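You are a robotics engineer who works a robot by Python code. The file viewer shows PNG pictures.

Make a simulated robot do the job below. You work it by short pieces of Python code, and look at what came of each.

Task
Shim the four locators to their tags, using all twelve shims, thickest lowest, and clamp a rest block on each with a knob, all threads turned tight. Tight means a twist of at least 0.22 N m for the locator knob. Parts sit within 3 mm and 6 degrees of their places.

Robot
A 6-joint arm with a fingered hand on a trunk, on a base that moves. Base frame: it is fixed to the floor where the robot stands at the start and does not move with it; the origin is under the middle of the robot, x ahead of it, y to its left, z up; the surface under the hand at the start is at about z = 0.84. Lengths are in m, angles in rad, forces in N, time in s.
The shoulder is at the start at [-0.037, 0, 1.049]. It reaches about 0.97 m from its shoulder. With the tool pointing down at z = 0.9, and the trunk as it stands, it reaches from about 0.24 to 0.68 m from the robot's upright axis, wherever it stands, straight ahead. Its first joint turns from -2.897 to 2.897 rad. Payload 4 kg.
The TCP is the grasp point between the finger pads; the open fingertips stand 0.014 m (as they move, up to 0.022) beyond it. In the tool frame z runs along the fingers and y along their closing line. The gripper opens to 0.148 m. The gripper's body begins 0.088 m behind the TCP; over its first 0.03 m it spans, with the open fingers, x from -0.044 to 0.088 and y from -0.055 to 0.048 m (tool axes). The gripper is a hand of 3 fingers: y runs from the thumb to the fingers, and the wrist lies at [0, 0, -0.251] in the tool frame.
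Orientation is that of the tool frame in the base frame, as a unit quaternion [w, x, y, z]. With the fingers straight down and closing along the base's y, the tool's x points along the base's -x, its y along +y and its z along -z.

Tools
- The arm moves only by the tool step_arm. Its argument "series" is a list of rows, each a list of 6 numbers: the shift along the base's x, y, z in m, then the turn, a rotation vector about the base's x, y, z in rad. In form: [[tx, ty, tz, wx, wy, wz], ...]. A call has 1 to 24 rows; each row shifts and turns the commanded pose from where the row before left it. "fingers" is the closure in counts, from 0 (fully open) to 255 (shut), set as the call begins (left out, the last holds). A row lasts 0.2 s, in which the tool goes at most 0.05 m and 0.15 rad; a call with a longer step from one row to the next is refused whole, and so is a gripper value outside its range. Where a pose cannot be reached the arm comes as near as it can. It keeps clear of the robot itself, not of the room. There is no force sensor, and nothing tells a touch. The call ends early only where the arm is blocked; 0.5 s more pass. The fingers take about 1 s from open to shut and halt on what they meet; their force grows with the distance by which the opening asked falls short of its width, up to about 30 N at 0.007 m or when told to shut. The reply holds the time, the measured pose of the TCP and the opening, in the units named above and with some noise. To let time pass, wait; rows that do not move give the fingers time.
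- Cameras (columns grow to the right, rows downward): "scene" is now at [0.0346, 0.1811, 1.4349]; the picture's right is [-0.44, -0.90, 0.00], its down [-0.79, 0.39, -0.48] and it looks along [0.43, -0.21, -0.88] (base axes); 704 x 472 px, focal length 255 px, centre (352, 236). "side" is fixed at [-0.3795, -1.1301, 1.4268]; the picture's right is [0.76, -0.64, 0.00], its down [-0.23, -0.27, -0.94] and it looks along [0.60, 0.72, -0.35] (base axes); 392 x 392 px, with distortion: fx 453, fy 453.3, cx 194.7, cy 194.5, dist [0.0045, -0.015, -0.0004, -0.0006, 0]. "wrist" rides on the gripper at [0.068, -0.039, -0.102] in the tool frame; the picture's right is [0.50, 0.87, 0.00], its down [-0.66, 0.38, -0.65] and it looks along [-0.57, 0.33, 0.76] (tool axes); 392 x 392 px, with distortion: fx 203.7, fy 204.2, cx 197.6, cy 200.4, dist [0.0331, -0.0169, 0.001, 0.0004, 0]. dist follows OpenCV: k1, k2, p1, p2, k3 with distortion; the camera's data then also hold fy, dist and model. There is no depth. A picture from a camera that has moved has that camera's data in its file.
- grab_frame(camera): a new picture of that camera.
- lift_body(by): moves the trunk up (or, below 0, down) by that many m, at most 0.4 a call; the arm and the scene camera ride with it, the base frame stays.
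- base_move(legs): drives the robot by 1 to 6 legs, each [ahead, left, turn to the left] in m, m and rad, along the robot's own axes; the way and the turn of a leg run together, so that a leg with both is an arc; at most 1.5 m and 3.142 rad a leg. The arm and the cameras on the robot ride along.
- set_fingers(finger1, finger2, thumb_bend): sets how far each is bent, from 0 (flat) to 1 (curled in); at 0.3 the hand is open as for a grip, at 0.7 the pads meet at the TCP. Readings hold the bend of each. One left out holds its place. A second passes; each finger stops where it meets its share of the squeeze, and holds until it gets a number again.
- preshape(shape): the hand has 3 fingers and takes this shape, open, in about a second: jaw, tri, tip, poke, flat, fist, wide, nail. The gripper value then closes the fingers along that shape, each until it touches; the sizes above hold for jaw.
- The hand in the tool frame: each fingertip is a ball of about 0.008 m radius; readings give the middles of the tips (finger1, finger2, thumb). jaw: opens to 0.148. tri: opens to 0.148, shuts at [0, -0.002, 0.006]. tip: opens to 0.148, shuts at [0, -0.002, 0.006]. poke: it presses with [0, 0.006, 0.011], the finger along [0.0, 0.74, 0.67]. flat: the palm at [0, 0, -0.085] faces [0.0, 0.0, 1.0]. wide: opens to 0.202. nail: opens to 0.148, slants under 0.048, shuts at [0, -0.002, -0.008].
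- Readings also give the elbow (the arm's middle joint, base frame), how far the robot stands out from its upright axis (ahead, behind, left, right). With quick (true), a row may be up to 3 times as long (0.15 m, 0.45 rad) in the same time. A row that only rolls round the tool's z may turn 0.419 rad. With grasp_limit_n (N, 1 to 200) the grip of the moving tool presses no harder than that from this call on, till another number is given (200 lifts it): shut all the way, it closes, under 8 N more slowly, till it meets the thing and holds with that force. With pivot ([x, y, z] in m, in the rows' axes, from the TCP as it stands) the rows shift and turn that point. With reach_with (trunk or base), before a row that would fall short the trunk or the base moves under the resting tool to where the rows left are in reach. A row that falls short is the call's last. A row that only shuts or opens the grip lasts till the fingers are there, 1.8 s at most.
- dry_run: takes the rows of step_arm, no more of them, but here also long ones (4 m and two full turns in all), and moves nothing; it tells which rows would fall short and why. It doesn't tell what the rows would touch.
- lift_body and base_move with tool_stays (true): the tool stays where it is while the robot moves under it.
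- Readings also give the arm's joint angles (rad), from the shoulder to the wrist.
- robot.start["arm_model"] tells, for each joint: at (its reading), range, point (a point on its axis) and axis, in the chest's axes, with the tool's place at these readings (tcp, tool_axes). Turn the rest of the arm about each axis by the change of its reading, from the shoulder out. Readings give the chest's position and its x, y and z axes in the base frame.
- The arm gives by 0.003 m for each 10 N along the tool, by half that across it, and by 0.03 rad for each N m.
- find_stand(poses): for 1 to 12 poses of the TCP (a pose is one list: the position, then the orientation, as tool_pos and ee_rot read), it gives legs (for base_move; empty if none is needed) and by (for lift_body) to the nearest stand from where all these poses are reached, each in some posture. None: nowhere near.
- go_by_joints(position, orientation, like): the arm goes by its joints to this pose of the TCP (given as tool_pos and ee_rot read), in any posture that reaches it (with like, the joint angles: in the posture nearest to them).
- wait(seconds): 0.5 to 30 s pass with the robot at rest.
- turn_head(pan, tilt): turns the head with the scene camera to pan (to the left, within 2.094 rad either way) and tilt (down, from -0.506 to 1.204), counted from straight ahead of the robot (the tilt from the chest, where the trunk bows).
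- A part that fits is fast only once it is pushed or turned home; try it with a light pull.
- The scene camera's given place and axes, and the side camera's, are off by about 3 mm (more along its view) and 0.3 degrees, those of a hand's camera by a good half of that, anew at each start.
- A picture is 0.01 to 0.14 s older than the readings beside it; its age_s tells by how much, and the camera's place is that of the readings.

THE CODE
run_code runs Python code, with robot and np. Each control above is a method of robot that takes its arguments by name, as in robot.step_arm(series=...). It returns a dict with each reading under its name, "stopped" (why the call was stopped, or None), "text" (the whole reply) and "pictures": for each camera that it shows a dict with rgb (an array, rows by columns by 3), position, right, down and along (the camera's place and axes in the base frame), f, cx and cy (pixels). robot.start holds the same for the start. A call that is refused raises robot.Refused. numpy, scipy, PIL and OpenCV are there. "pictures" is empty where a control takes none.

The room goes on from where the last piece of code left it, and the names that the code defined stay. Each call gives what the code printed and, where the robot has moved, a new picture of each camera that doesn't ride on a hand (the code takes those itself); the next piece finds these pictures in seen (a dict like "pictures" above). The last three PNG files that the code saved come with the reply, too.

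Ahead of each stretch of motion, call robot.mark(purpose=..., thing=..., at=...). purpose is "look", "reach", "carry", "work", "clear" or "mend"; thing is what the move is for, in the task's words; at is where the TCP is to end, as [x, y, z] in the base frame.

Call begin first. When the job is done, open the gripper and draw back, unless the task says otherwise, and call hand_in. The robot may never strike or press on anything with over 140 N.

Request:
begin()

```text
The code runs in /workdir/runs/start0.
time_s: 0.0
tool_pos: [0.2981, -0.1764, 1.1663]
ee_rot: [0.0, 0.0, 1.0, 0.0]
gripper_width: 0.148
shape: jaw
bend: [0.3, 0.3, 0.3]
fingertips: [[0.0707, 0.0408, 0.0064], [-0.0707, 0.041, 0.0054], [0.0004, -0.0816, 0.0063]]
joint angles: [0.588, -0.175, 0.0, 1.719, 0.099, 1.447, -2.162]
elbow: [0.0086, 0.0158, 1.4205]
trunk travel left (down, up): [-0.2, 0.117]
robot x, y, heading: [-0.002, 0.0009, -0.003]
stands out: [0.38, 0.309, 0.351, 0.266]
chest position: [-0.0665, -0.0001, 1.0542]
chest axes: [[0.9839, 0.0, -0.1789], [0.0, 1.0, 0.0], [0.1789, 0.0, 0.9839]]
head pan, tilt: [-0.459, 1.07]
at 0 s; pictures: scene, side
```

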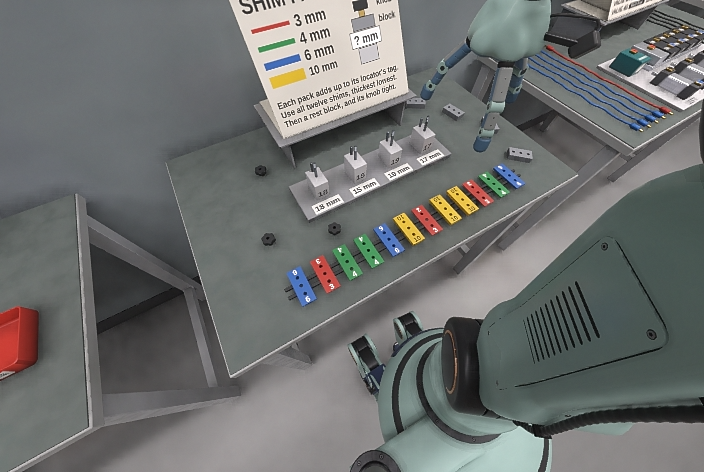

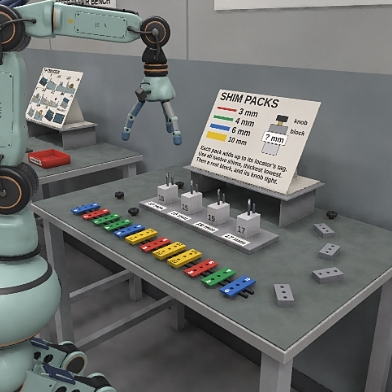

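```python
import cv2, json
from PIL import Image
print({k:(v if k!='pictures' else None) for k,v in robot.start.items() if k!='text'})
def grab(cam):
    r=robot.grab_frame(camera=cam)
    return r['pictures'][cam]
def save(img,name,box=None,s=1):
    im=Image.fromarray(img)
    if box: im=im.crop(box)
    im=im.resize((int(im.width*s),int(im.height*s)),Image.LANCZOS)
    im.save(name)
sc=grab('scene'); sd=grab('side'); wr=grab('wrist')
for p in (sc,sd,wr): print({k:v for k,v in p.items() if k!='rgb'})
save(sc['rgb'],'a.png',(230,60,560,320),4)
save(sd['rgb'],'b.png',(50,150,392,330),4)
save(wr['rgb'],'c.png',None,3)
```

```text
{'stopped': None, 'time_s': 0.0, 'tool_pos': [0.2981, -0.1764, 1.1663], 'ee_rot': [0.0, 0.0, 1.0, 0.0], 'gripper_width': 0.148, 'shape': 'jaw', 'bend': [0.3, 0.3, 0.3], 'fingertips': [[0.0707, 0.0408, 0.0064], [-0.0707, 0.041, 0.0054], [0.0004, -0.0816, 0.0063]], 'joint angles': [0.588, -0.175, 0.0, 1.719, 0.099, 1.447, -2.162], 'elbow': [0.0086, 0.0158, 1.4205], 'trunk travel left (down, up)': [-0.2, 0.117], 'robot x, y, heading': [-0.002, 0.0009, -0.003], 'stands out': [0.38, 0.309, 0.351, 0.266], 'chest position': [-0.0665, -0.0001, 1.0542], 'chest axes': [[0.9839, 0.0, -0.1789], [0.0, 1.0, 0.0], [0.1789, 0.0, 0.9839]], 'head pan, tilt': [-0.459, 1.07], 'pictures': None, 'arm_model': {'at': [0.5873, -0.17541, 0.0, 1.71985, 0.10018, 1.44723, -2.16299], 'range': [[-2.86234, 2.86234], [-1.46608, 2.05949], [0.0, 0.0], [0.03491, 2.56563], [-2.86234, 2.86234], [-2.00713, 2.00713], [-3.00197, 3.00197]], 'point': [[0.03, 0.0, -0.1675], [0.03, 0.0, 0.0], [0.0137, 0.0109, 0.1106], [0.0068, 0.0154, 0.3753], [0.098, -0.0453, 0.4162], [0.2936, -0.1755, 0.4224], [0.3061, -0.1755, 0.3535]], 'axis': [[0.0, 0.0, -1.0], [0.5542, 0.8324, 0.0], [0.0, 0.0, 0.0],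 [0.5542, 0.8324, 0.0], [0.8321, -0.554, 0.0262], [0.5492, 0.8297, 0.1], [0.1791, 0.0, -0.9838]], 'slides': [False, False, False, False, False, False, False], 'tcp': [0.3385, -0.1755, 0.1757], 'tool_axes': [[-0.9838, 0.0, -0.1791], [0.0, 1.0, 0.0], [0.1791, 0.0, -0.9838]]}}
{'position': array([0.0346, 0.1811, 1.4349]), 'right': array([-0.4429, -0.8966,  0.    ]), 'down': array([-0.7862,  0.3883, -0.4808]), 'along': array([ 0.4311, -0.2129, -0.8768]), 'f': 255.3, 'cx': 352.0, 'cy': 236.0, 'age_s': 0.05}
{'position': array([-0.3795, -1.1301,  1.4268]), 'right': array([ 0.7649, -0.6441,  0.    ]), 'down': array([-0.2252, -0.2674, -0.9369]), 'along': array([ 0.6035,  0.7167, -0.3496]), 'f': 453.0, 'cx': 194.7, 'cy': 194.5, 'fy': 453.3, 'dist': array([ 0.0045, -0.015 , -0.0004, -0.0006,  0.    ]), 'model': 'radial', 'age_s': 0.071}
{'position': array([ 0.2293, -0.2137,  1.2693]), 'right': array([-4.999e-01,  8.661e-01,  3.000e-04]), 'down': array([0.6544, 0.3775, 0.6553]), 'along': array([ 0.5673,  0.3278, -0.7554]), 'f': 203.7, 'cx': 197.6, 'cy': 200.4, 'fy': 204.2, 'dist': array([ 0.0331, -0.0169,  0.001 ,  0.0004,  0.    ]), 'model': 'radial', 'age_s': 0.038}
at 0 s; pictures: a.png, b.png, c.png
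```

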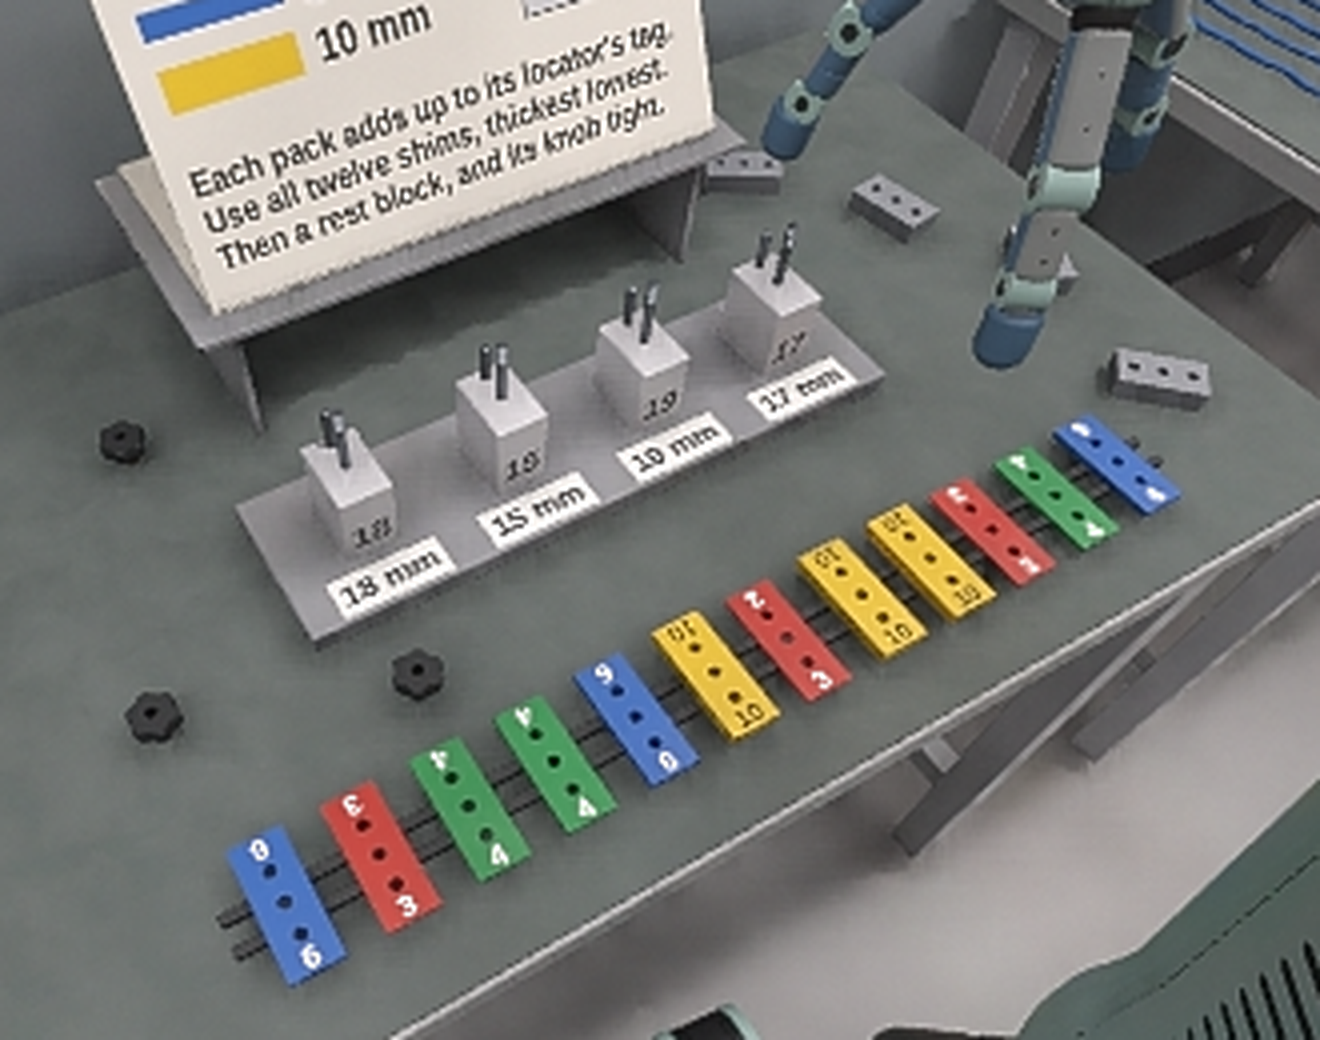

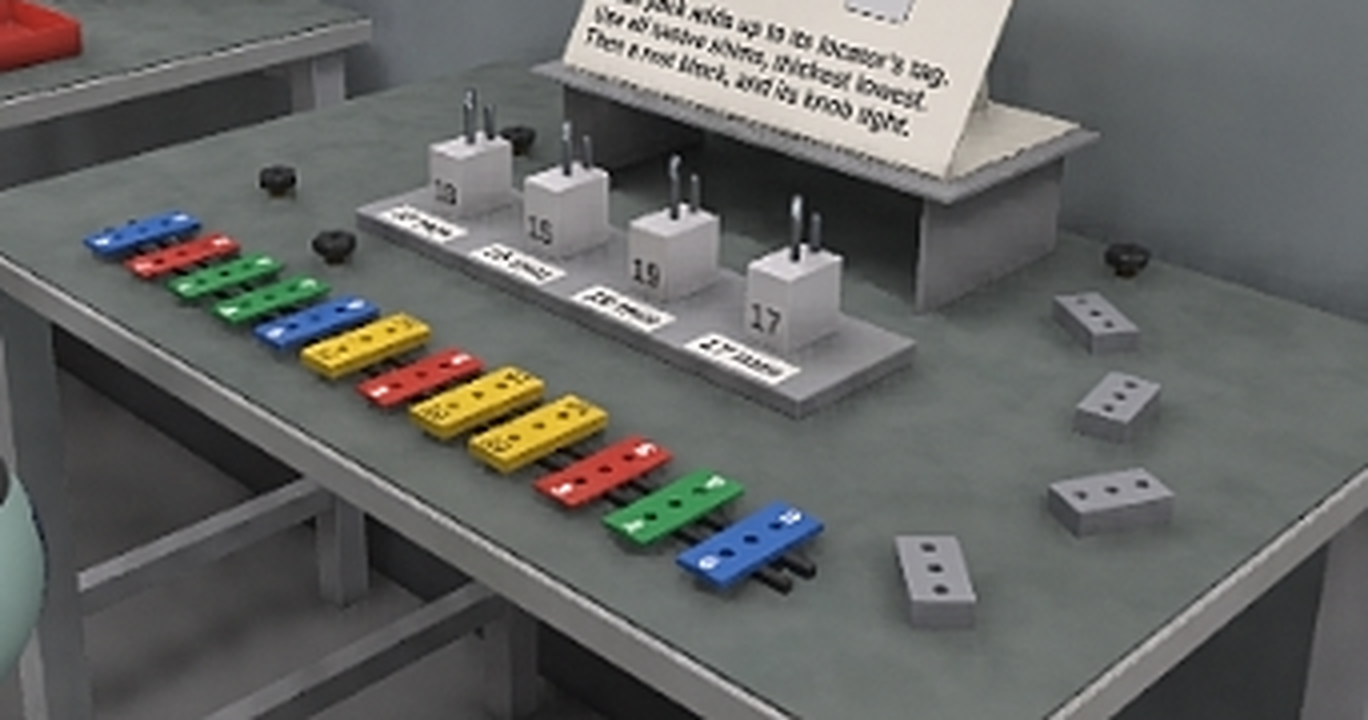

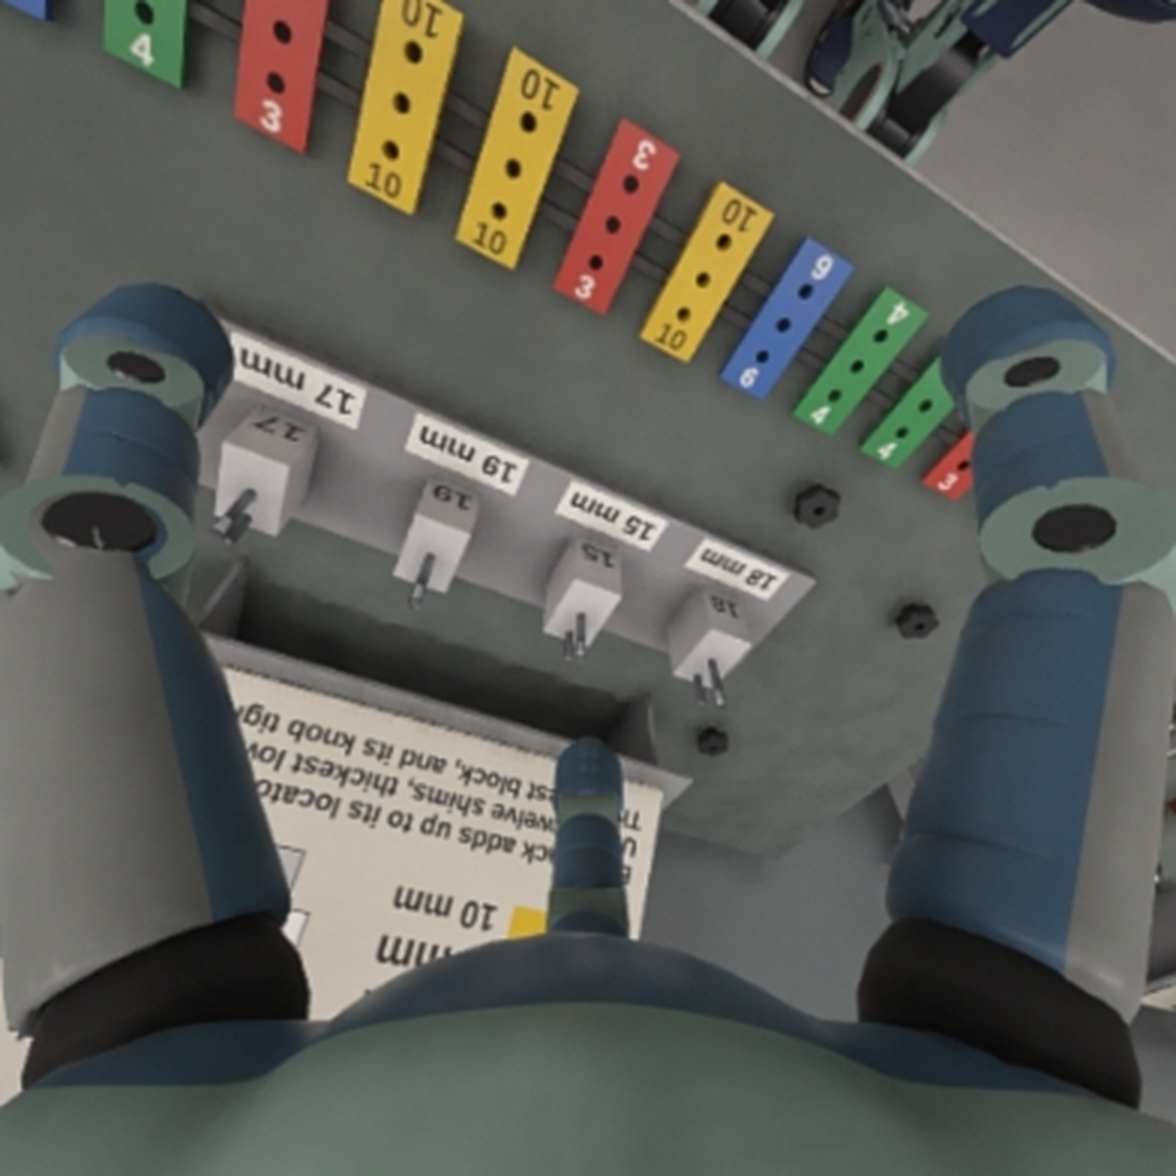

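```python
from scipy.spatial.transform import Rotation as Rot
def avg(cam,n=8):
    ps=[grab(cam) for _ in range(n)]
    p=dict(ps[-1]); p['rgb']=np.clip(np.mean([q['rgb'].astype(float) for q in ps],0)+0.5,0,255).astype(np.uint8)
    for k in ('position','right','down','along'): p[k]=np.mean([q[k] for q in ps],0)
    p['spread']=np.std([q['position'] for q in ps],0)
    return p
def camR(p):
    R=np.array([p['right'],p['down'],p['along']]); u,s,vt=np.linalg.svd(R); return u@vt
def proj(p,X):
    X=np.asarray(X,float); sh=X.shape[:-1]; X=X.reshape(-1,3)
    c=(X-p['position'])@camR(p).T
    x=c[:,0]/c[:,2]; y=c[:,1]/c[:,2]
    if 'dist' in p:
        k1,k2,p1,p2,k3=p['dist']; r2=x*x+y*y; d=1+k1*r2+k2*r2**2+k3*r2**3
        x,y=x*d+2*p1*x*y+p2*(r2+2*x*x), y*d+p1*(r2+2*y*y)+2*p2*x*y
    return np.stack([p['f']*x+p['cx'],p.get('fy',p['f'])*y+p['cy']],-1).reshape(sh+(2,))
def ray(p,uv):
    uv=np.asarray(uv,float).reshape(-1,2)
    K=np.array([[p['f'],0,p['cx']],[0,p.get('fy',p['f']),p['cy']],[0,0,1]])
    n=cv2.undistortPointsIter(uv.reshape(-1,1,2),K,np.array(p.get('dist',np.zeros(5)),float),None,None,(3,50,1e-9)).reshape(-1,2)
    d=np.c_[n,np.ones(len(n))]@camR(p)
    return d/np.linalg.norm(d,axis=1,keepdims=True)
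def onz(p,uv,z):
    d=ray(p,uv); t=(z-p['position'][2])/d[:,2]
    return (p['position']+d*t[:,None]).squeeze()
def tri(obs):
    A=np.zeros((3,3));b=np.zeros(3)
    for p,uv in obs:
        d=ray(p,uv)[0]; M=np.eye(3)-np.outer(d,d); A+=M; b+=M@p['position']
    X=np.linalg.solve(A,b)
    return X,[np.round(proj(p,X)-uv,2) for p,uv in obs]
def ortho(p,z,x0,x1,y0,y1,res=0.0005,grid=0.05):
    xs=np.arange(x1,x0,-res); ys=np.arange(y1,y0,-res)
    Y,X=np.meshgrid(ys,xs)
    uv=proj(p,np.stack([X,Y,np.full_like(X,z)],-1)).astype(np.float32)
    im=cv2.remap(p['rgb'],uv[...,0],uv[...,1],cv2.INTER_CUBIC)
    if grid:
        for x in np.arange(np.ceil(x0/grid)*grid,x1,grid):
            r=int(round((x1-x)/res)); cv2.line(im,(0,r),(12,r),(255,255,0),1); cv2.putText(im,'%.3f'%x,(14,r+4),0,0.4,(255,255,0),1)
        for y in np.arange(np.ceil(y0/grid)*grid,y1,grid):
            c=int(round((y1-y)/res)); cv2.line(im,(c,0),(c,12),(255,255,0),1); cv2.putText(im,'%.3f'%y,(c-20,24),0,0.4,(255,255,0),1)
    return im
sc0=avg('scene'); sd0=avg('side'); wr0=avg('wrist')
print(sc0['spread'],wr0['spread'])
save(ortho(sc0,0.852,0.2,0.7,-0.55,0.45,0.0007),'a.png')
save(ortho(wr0,0.852,0.2,0.7,-0.55,0.45,0.0007),'b.png')
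save(sd0['rgb'],'c.png',(180,70,350,240),6)
```

```text
[0.00000000e+00 0.00000000e+00 2.22044605e-16] [2.77555756e-17 0.00000000e+00 0.00000000e+00]
at 0 s; pictures: a.png, b.png, c.png
```

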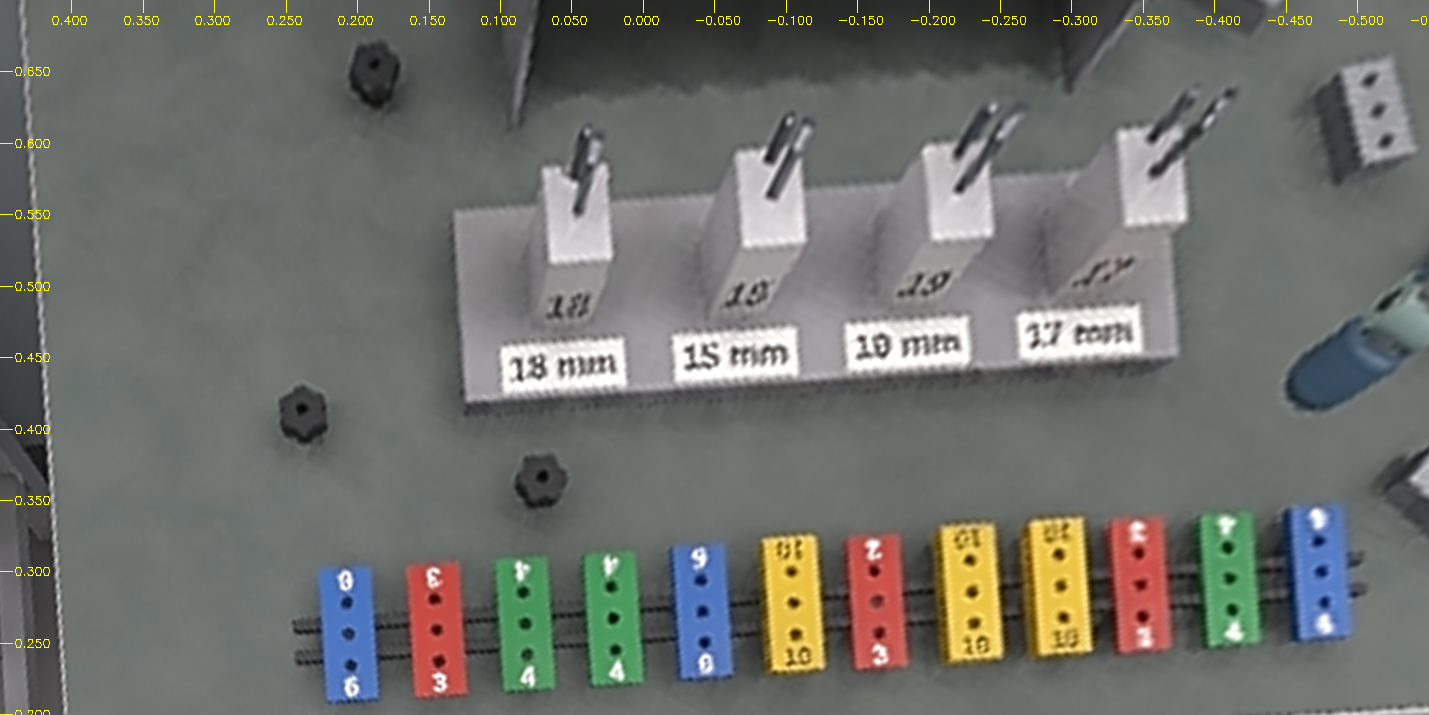

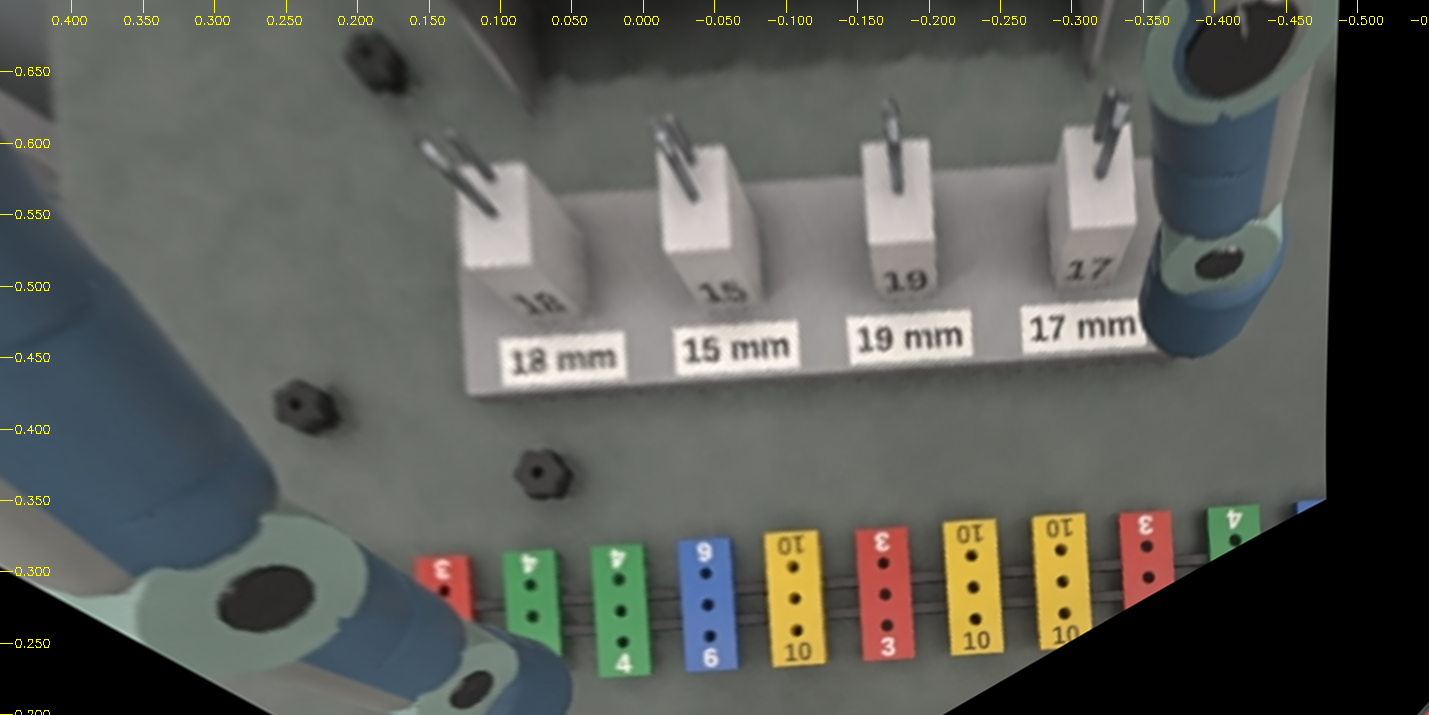

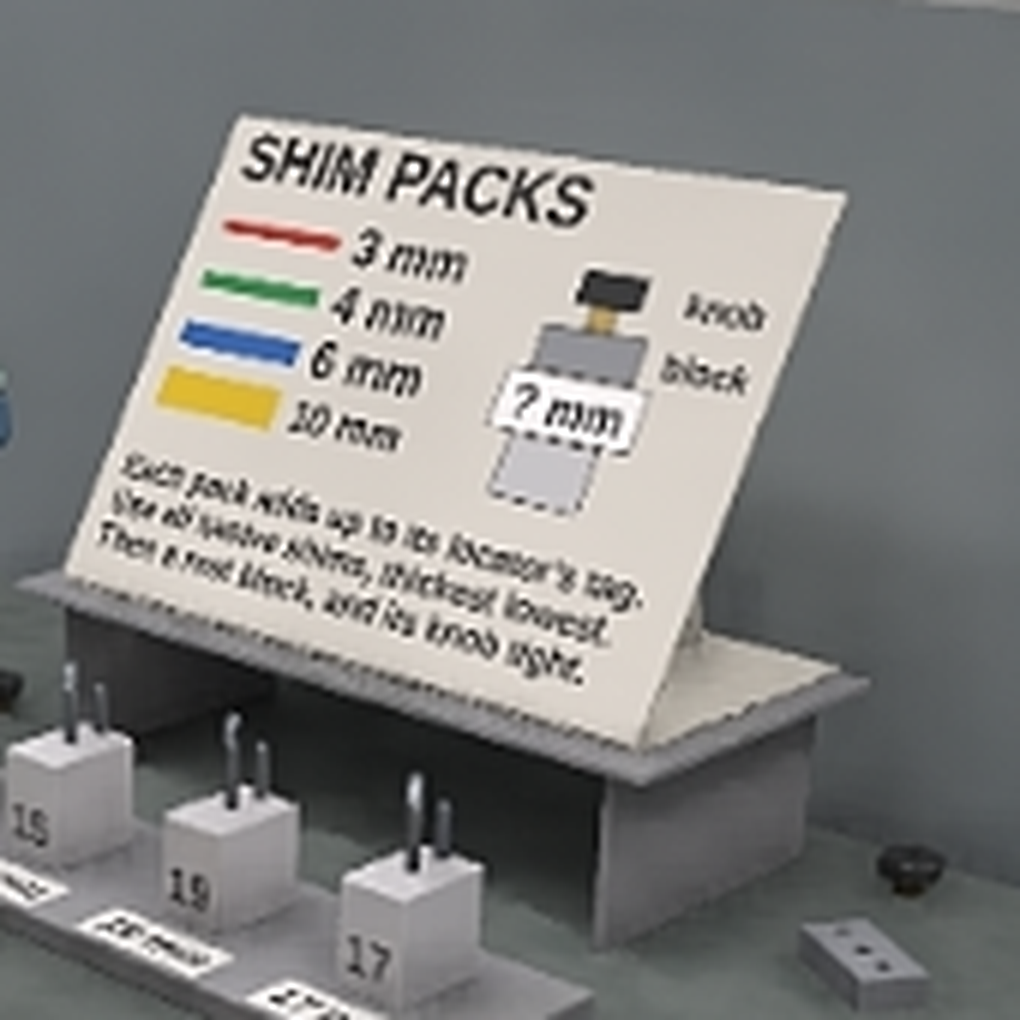

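```python
thick=[6,3,4,4,6,10,3,10,10,3,4,6]
def dark_centroid(img,uv,rad=3.0,iters=4,chan=None):
    g=img.astype(float).max(2) if chan is None else img[...,chan].astype(float)
    u,v=uv
    H,W=g.shape
    for _ in range(iters):
        R=int(np.ceil(rad+2))
        u0,v0=int(round(u)),int(round(v))
        if u0-R<0 or v0-R<0 or u0+R>=W or v0+R>=H: return None
        yy,xx=np.mgrid[v0-R:v0+R+1,u0-R:u0+R+1]
        pt=g[v0-R:v0+R+1,u0-R:u0+R+1]
        d=np.hypot(xx-u,yy-v)
        bg=np.median(pt[(d>rad-0.5)&(d<rad+1.2)])
        w=np.clip(bg*0.9-pt,0,None)*(d<=rad)
        if w.sum()<=0: return None
        u,v=(w*xx).sum()/w.sum(),(w*yy).sum()/w.sum()
    return np.array([u,v])
# first guess from scene ortho
px=[(349,633),(437,630),(525,623),(613,618),(703,611),(794,603),(877,601),(972,592),(1061,586),(1141,584),(1230,579),(1321,571)]
holes={}
ang=np.radians(3.6)
ex=np.array([np.cos(ang),np.sin(ang),0])
for i,(c,r) in enumerate(px):
    P=np.array([0.7-r*0.0007,0.45-c*0.0007,0.852])
    for j in (-1,0,1):
        uv=dark_centroid(sc0['rgb'],proj(sc0,P+ex*0.022*j),2.2)
        holes[(i,j)]={'sc':uv}
        X=onz(sc0,uv,0.846+thick[i]*0.001)
        u=dark_centroid(wr0['rgb'],proj(wr0,X+[0.004,0,0]),4.0)
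        if u is not None and 3<=i<=8: holes[(i,j)]['wr']=u
        u=dark_centroid(sd0['rgb'],proj(sd0,X),2.2)
        holes[(i,j)]['sd']=u
def draw(p,pts,box,s,name):
    im=np.array(Image.fromarray(p['rgb']).crop(box).resize((int((box[2]-box[0])*s),int((box[3]-box[1])*s)),Image.LANCZOS))
    for q in pts:
        if q is None: continue
        c=((q[0]-box[0]+0.5)*s-0.5,(q[1]-box[1]+0.5)*s-0.5)
        cv2.drawMarker(im,(int(round(c[0])),int(round(c[1]))),(0,255,255),cv2.MARKER_CROSS,7,1)
    Image.fromarray(im).save(name)
draw(sc0,[h.get('sc') for h in holes.values()],(280,150,540,315),5,'a.png')
draw(sd0,[h.get('sd') for h in holes.values()],(60,190,270,310),6,'b.png')
draw(wr0,[h.get('wr') for h in holes.values()],(60,0,330,170),5,'c.png')
for k,h in holes.items():
    if 'wr' in h: print(k,thick[k[0]],tri([(sc0,h['sc']),(wr0,h['wr'])]))
```

```text
(3, -1) 4 (array([0.24963531, 0.01778821, 0.84414269]), [array([-0.47, -0.46]), array([ 0.32, -0.91])])
(3, 0) 4 (array([0.27197642, 0.0192447 , 0.84424621]), [array([-0.39, -0.4 ]), array([ 0.25, -0.73])])
(3, 1) 4 (array([0.29450921, 0.02070746, 0.84412439]), [array([-0.38, -0.41]), array([ 0.23, -0.72])])
(4, -1) 6 (array([ 0.25406278, -0.04495817,  0.84591307]), [array([-0.38, -0.34]), array([ 0.22, -0.77])])
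(4, 0) 6 (array([ 0.27613221, -0.0434355 ,  0.84576952]), [array([-0.41, -0.39]), array([ 0.23, -0.82])])
(4, 1) 6 (array([ 0.29843464, -0.04219985,  0.84622164]), [array([-0.41, -0.42]), array([ 0.22, -0.82])])
(5, -1) 10 (array([ 0.25797745, -0.10764352,  0.84968375]), [array([-0.32, -0.26]), array([ 0.15, -0.69])])
(5, 0) 10 (array([ 0.28044024, -0.10617153,  0.84953155]), [array([-0.32, -0.29]), array([ 0.14, -0.7 ])])
(5, 1) 10 (array([ 0.30270728, -0.10483556,  0.8490853 ]), [array([-0.32, -0.31]), array([ 0.14, -0.68])])
(6, -1) 3 (array([ 0.26193688, -0.17027711,  0.84277331]), [array([-0.4 , -0.29]), array([ 0.11, -0.92])])
(6, 0) 3 (array([ 0.2843826 , -0.16884798,  0.84293497]), [array([-0.31, -0.25]), array([ 0.09, -0.71])])
(6, 1) 3 (array([ 0.30688316, -0.16745068,  0.84156831]), [array([-0.32, -0.28]), array([ 0.09, -0.73])])
(7, -1) 10 (array([ 0.2660312 , -0.23316605,  0.84935272]), [array([-0.35, -0.23]), array([ 0.02, -0.88])])
(7, 0) 10 (array([ 0.28826099, -0.23168684,  0.84933163]), [array([-0.4 , -0.28]), array([ 0.03, -0.97])])
(7, 1) 10 (array([ 0.31054058, -0.23028857,  0.849346  ]), [array([-0.35, -0.27]), array([ 0.03, -0.84])])
(8, -1) 10 (array([ 0.27006498, -0.29576275,  0.84945   ]), [array([-0.37, -0.2 ]), array([-0.09, -1.  ])])
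(8, 0) 10 (array([ 0.29250349, -0.29442401,  0.84895012]), [array([-0.34, -0.21]), array([-0.07, -0.88])])
(8, 1) 10 (array([ 0.31479472, -0.29319019,  0.84891435]), [array([-0.31, -0.21]), array([-0.05, -0.8 ])])
at 0 s; pictures: a.png, b.png, c.png
```

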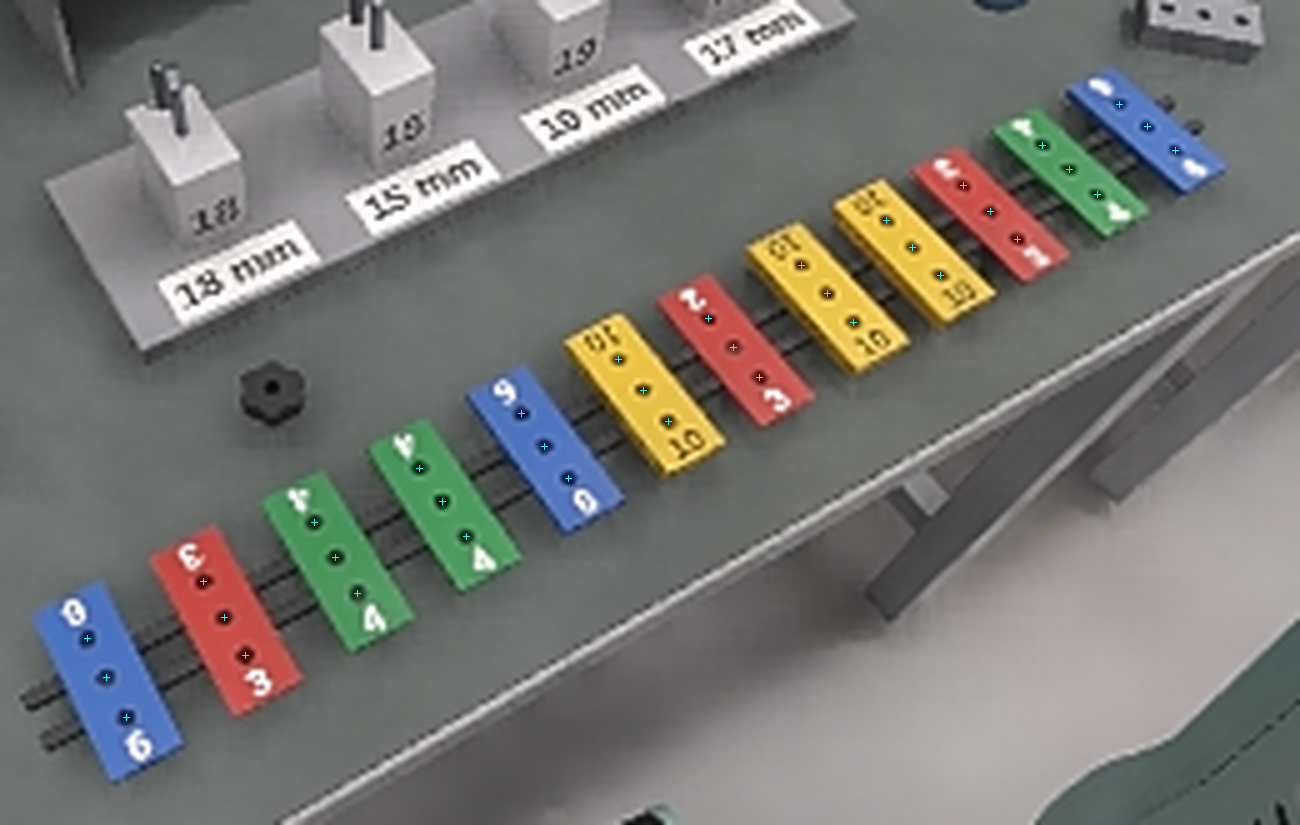

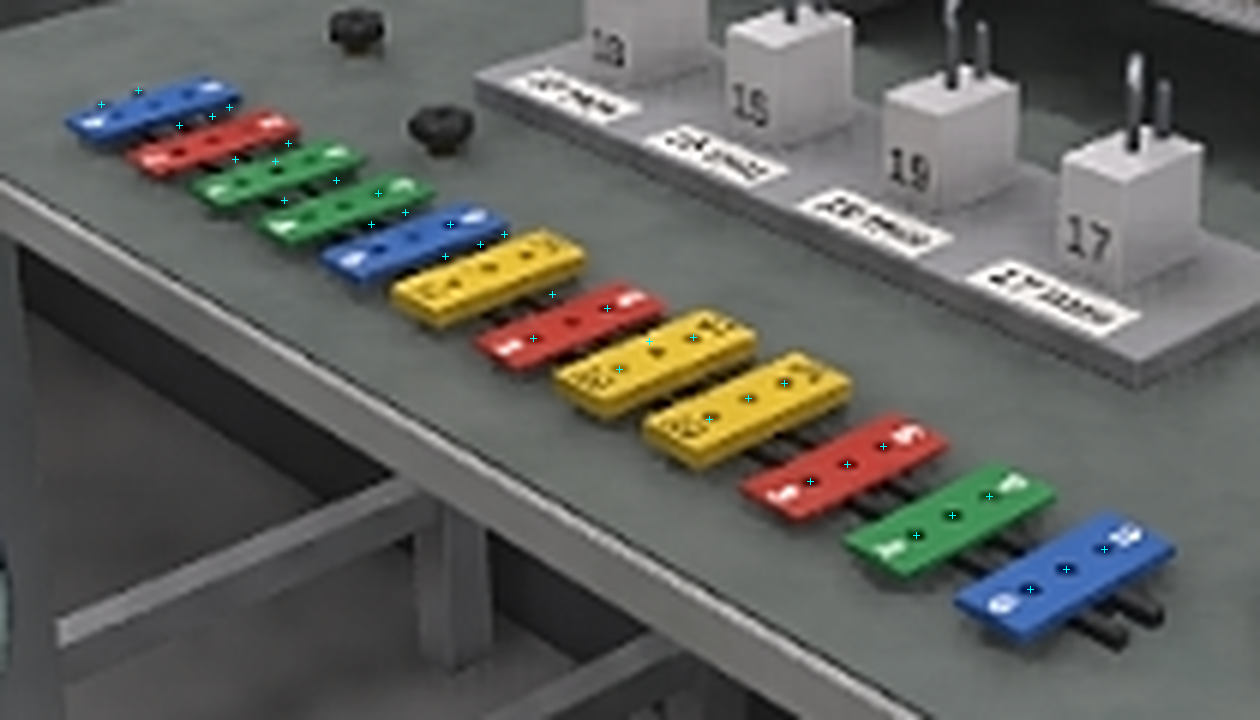

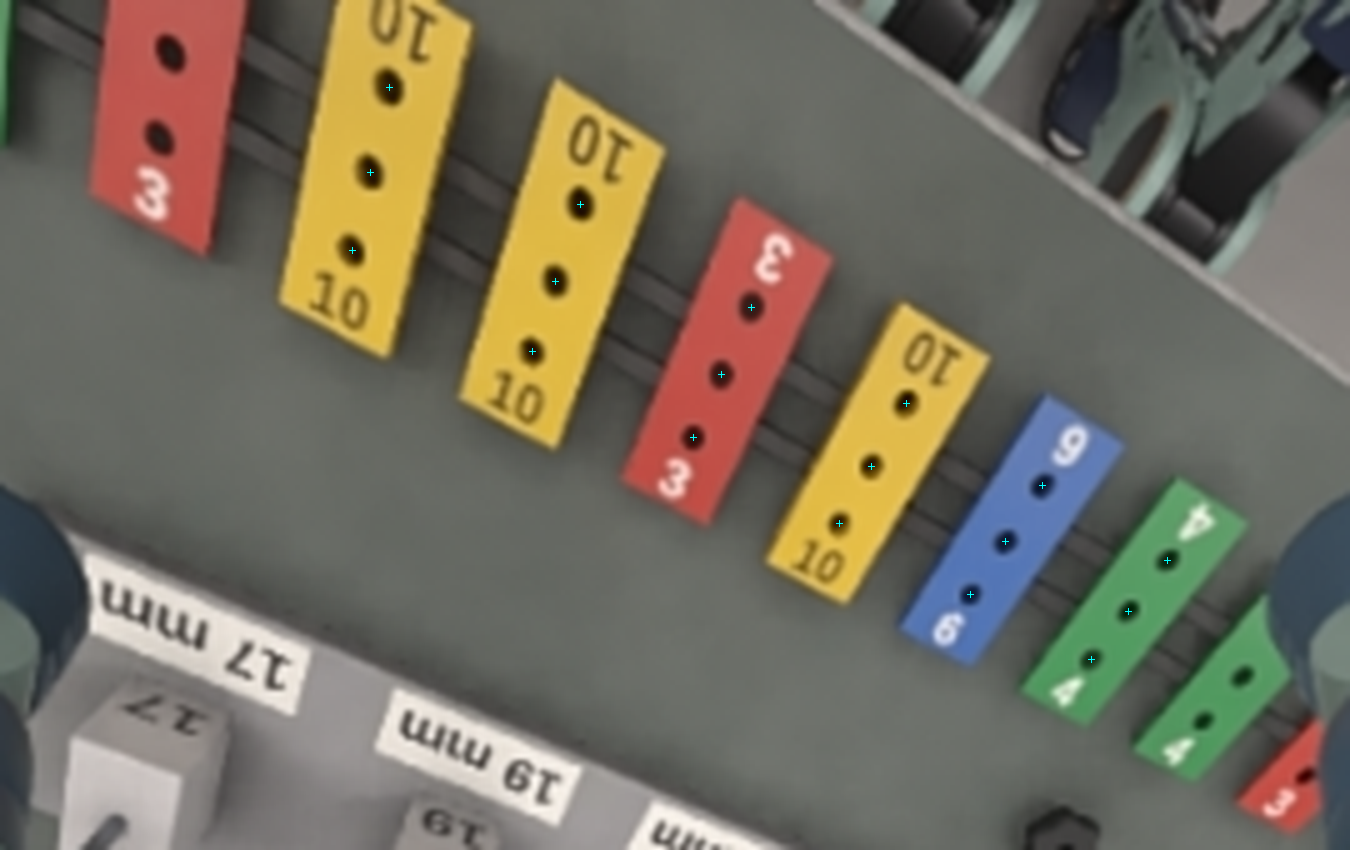

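```python
def zoom(p,box,s,name,pts=(),step=10,gain=1.0):
    img=p['rgb'] if isinstance(p,dict) else p
    if gain!=1.0: img=np.clip(255*(img/255.)**(1/gain),0,255).astype(np.uint8)
    im=np.array(Image.fromarray(img).crop(box).resize((int((box[2]-box[0])*s),int((box[3]-box[1])*s)),Image.BICUBIC))
    for u in range(int(np.ceil(box[0]/step)*step),box[2],step):
        c=int((u-box[0]+0.5)*s); cv2.line(im,(c,0),(c,8),(255,255,0),1); cv2.putText(im,str(u),(c-12,20),0,0.4,(255,255,0),1)
    for v in range(int(np.ceil(box[1]/step)*step),box[3],step):
        c=int((v-box[1]+0.5)*s); cv2.line(im,(0,c),(8,c),(255,255,0),1); cv2.putText(im,str(v),(10,c+4),0,0.4,(255,255,0),1)
    for q in pts:
        if q is None: continue
        c=((q[0]-box[0]+0.5)*s-0.5,(q[1]-box[1]+0.5)*s-0.5)
        cv2.drawMarker(im,(int(round(c[0])),int(round(c[1]))),(0,255,255),cv2.MARKER_CROSS,7,1)
    if name: Image.fromarray(im).save(name)
    return im
def unz(box,s,c): return np.array([(c[0]+0.5)/s-0.5+box[0],(c[1]+0.5)/s-0.5+box[1]])
Bsc=(285,110,455,225); Bsd=(135,165,285,260); Bwr=(60,100,280,245)
zoom(sc0,Bsc,8,'a.png'); zoom(sd0,Bsd,9,'b.png'); zoom(wr0,Bwr,6,'c.png');
```

```text
at 0 s; pictures: a.png, b.png, c.png
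```

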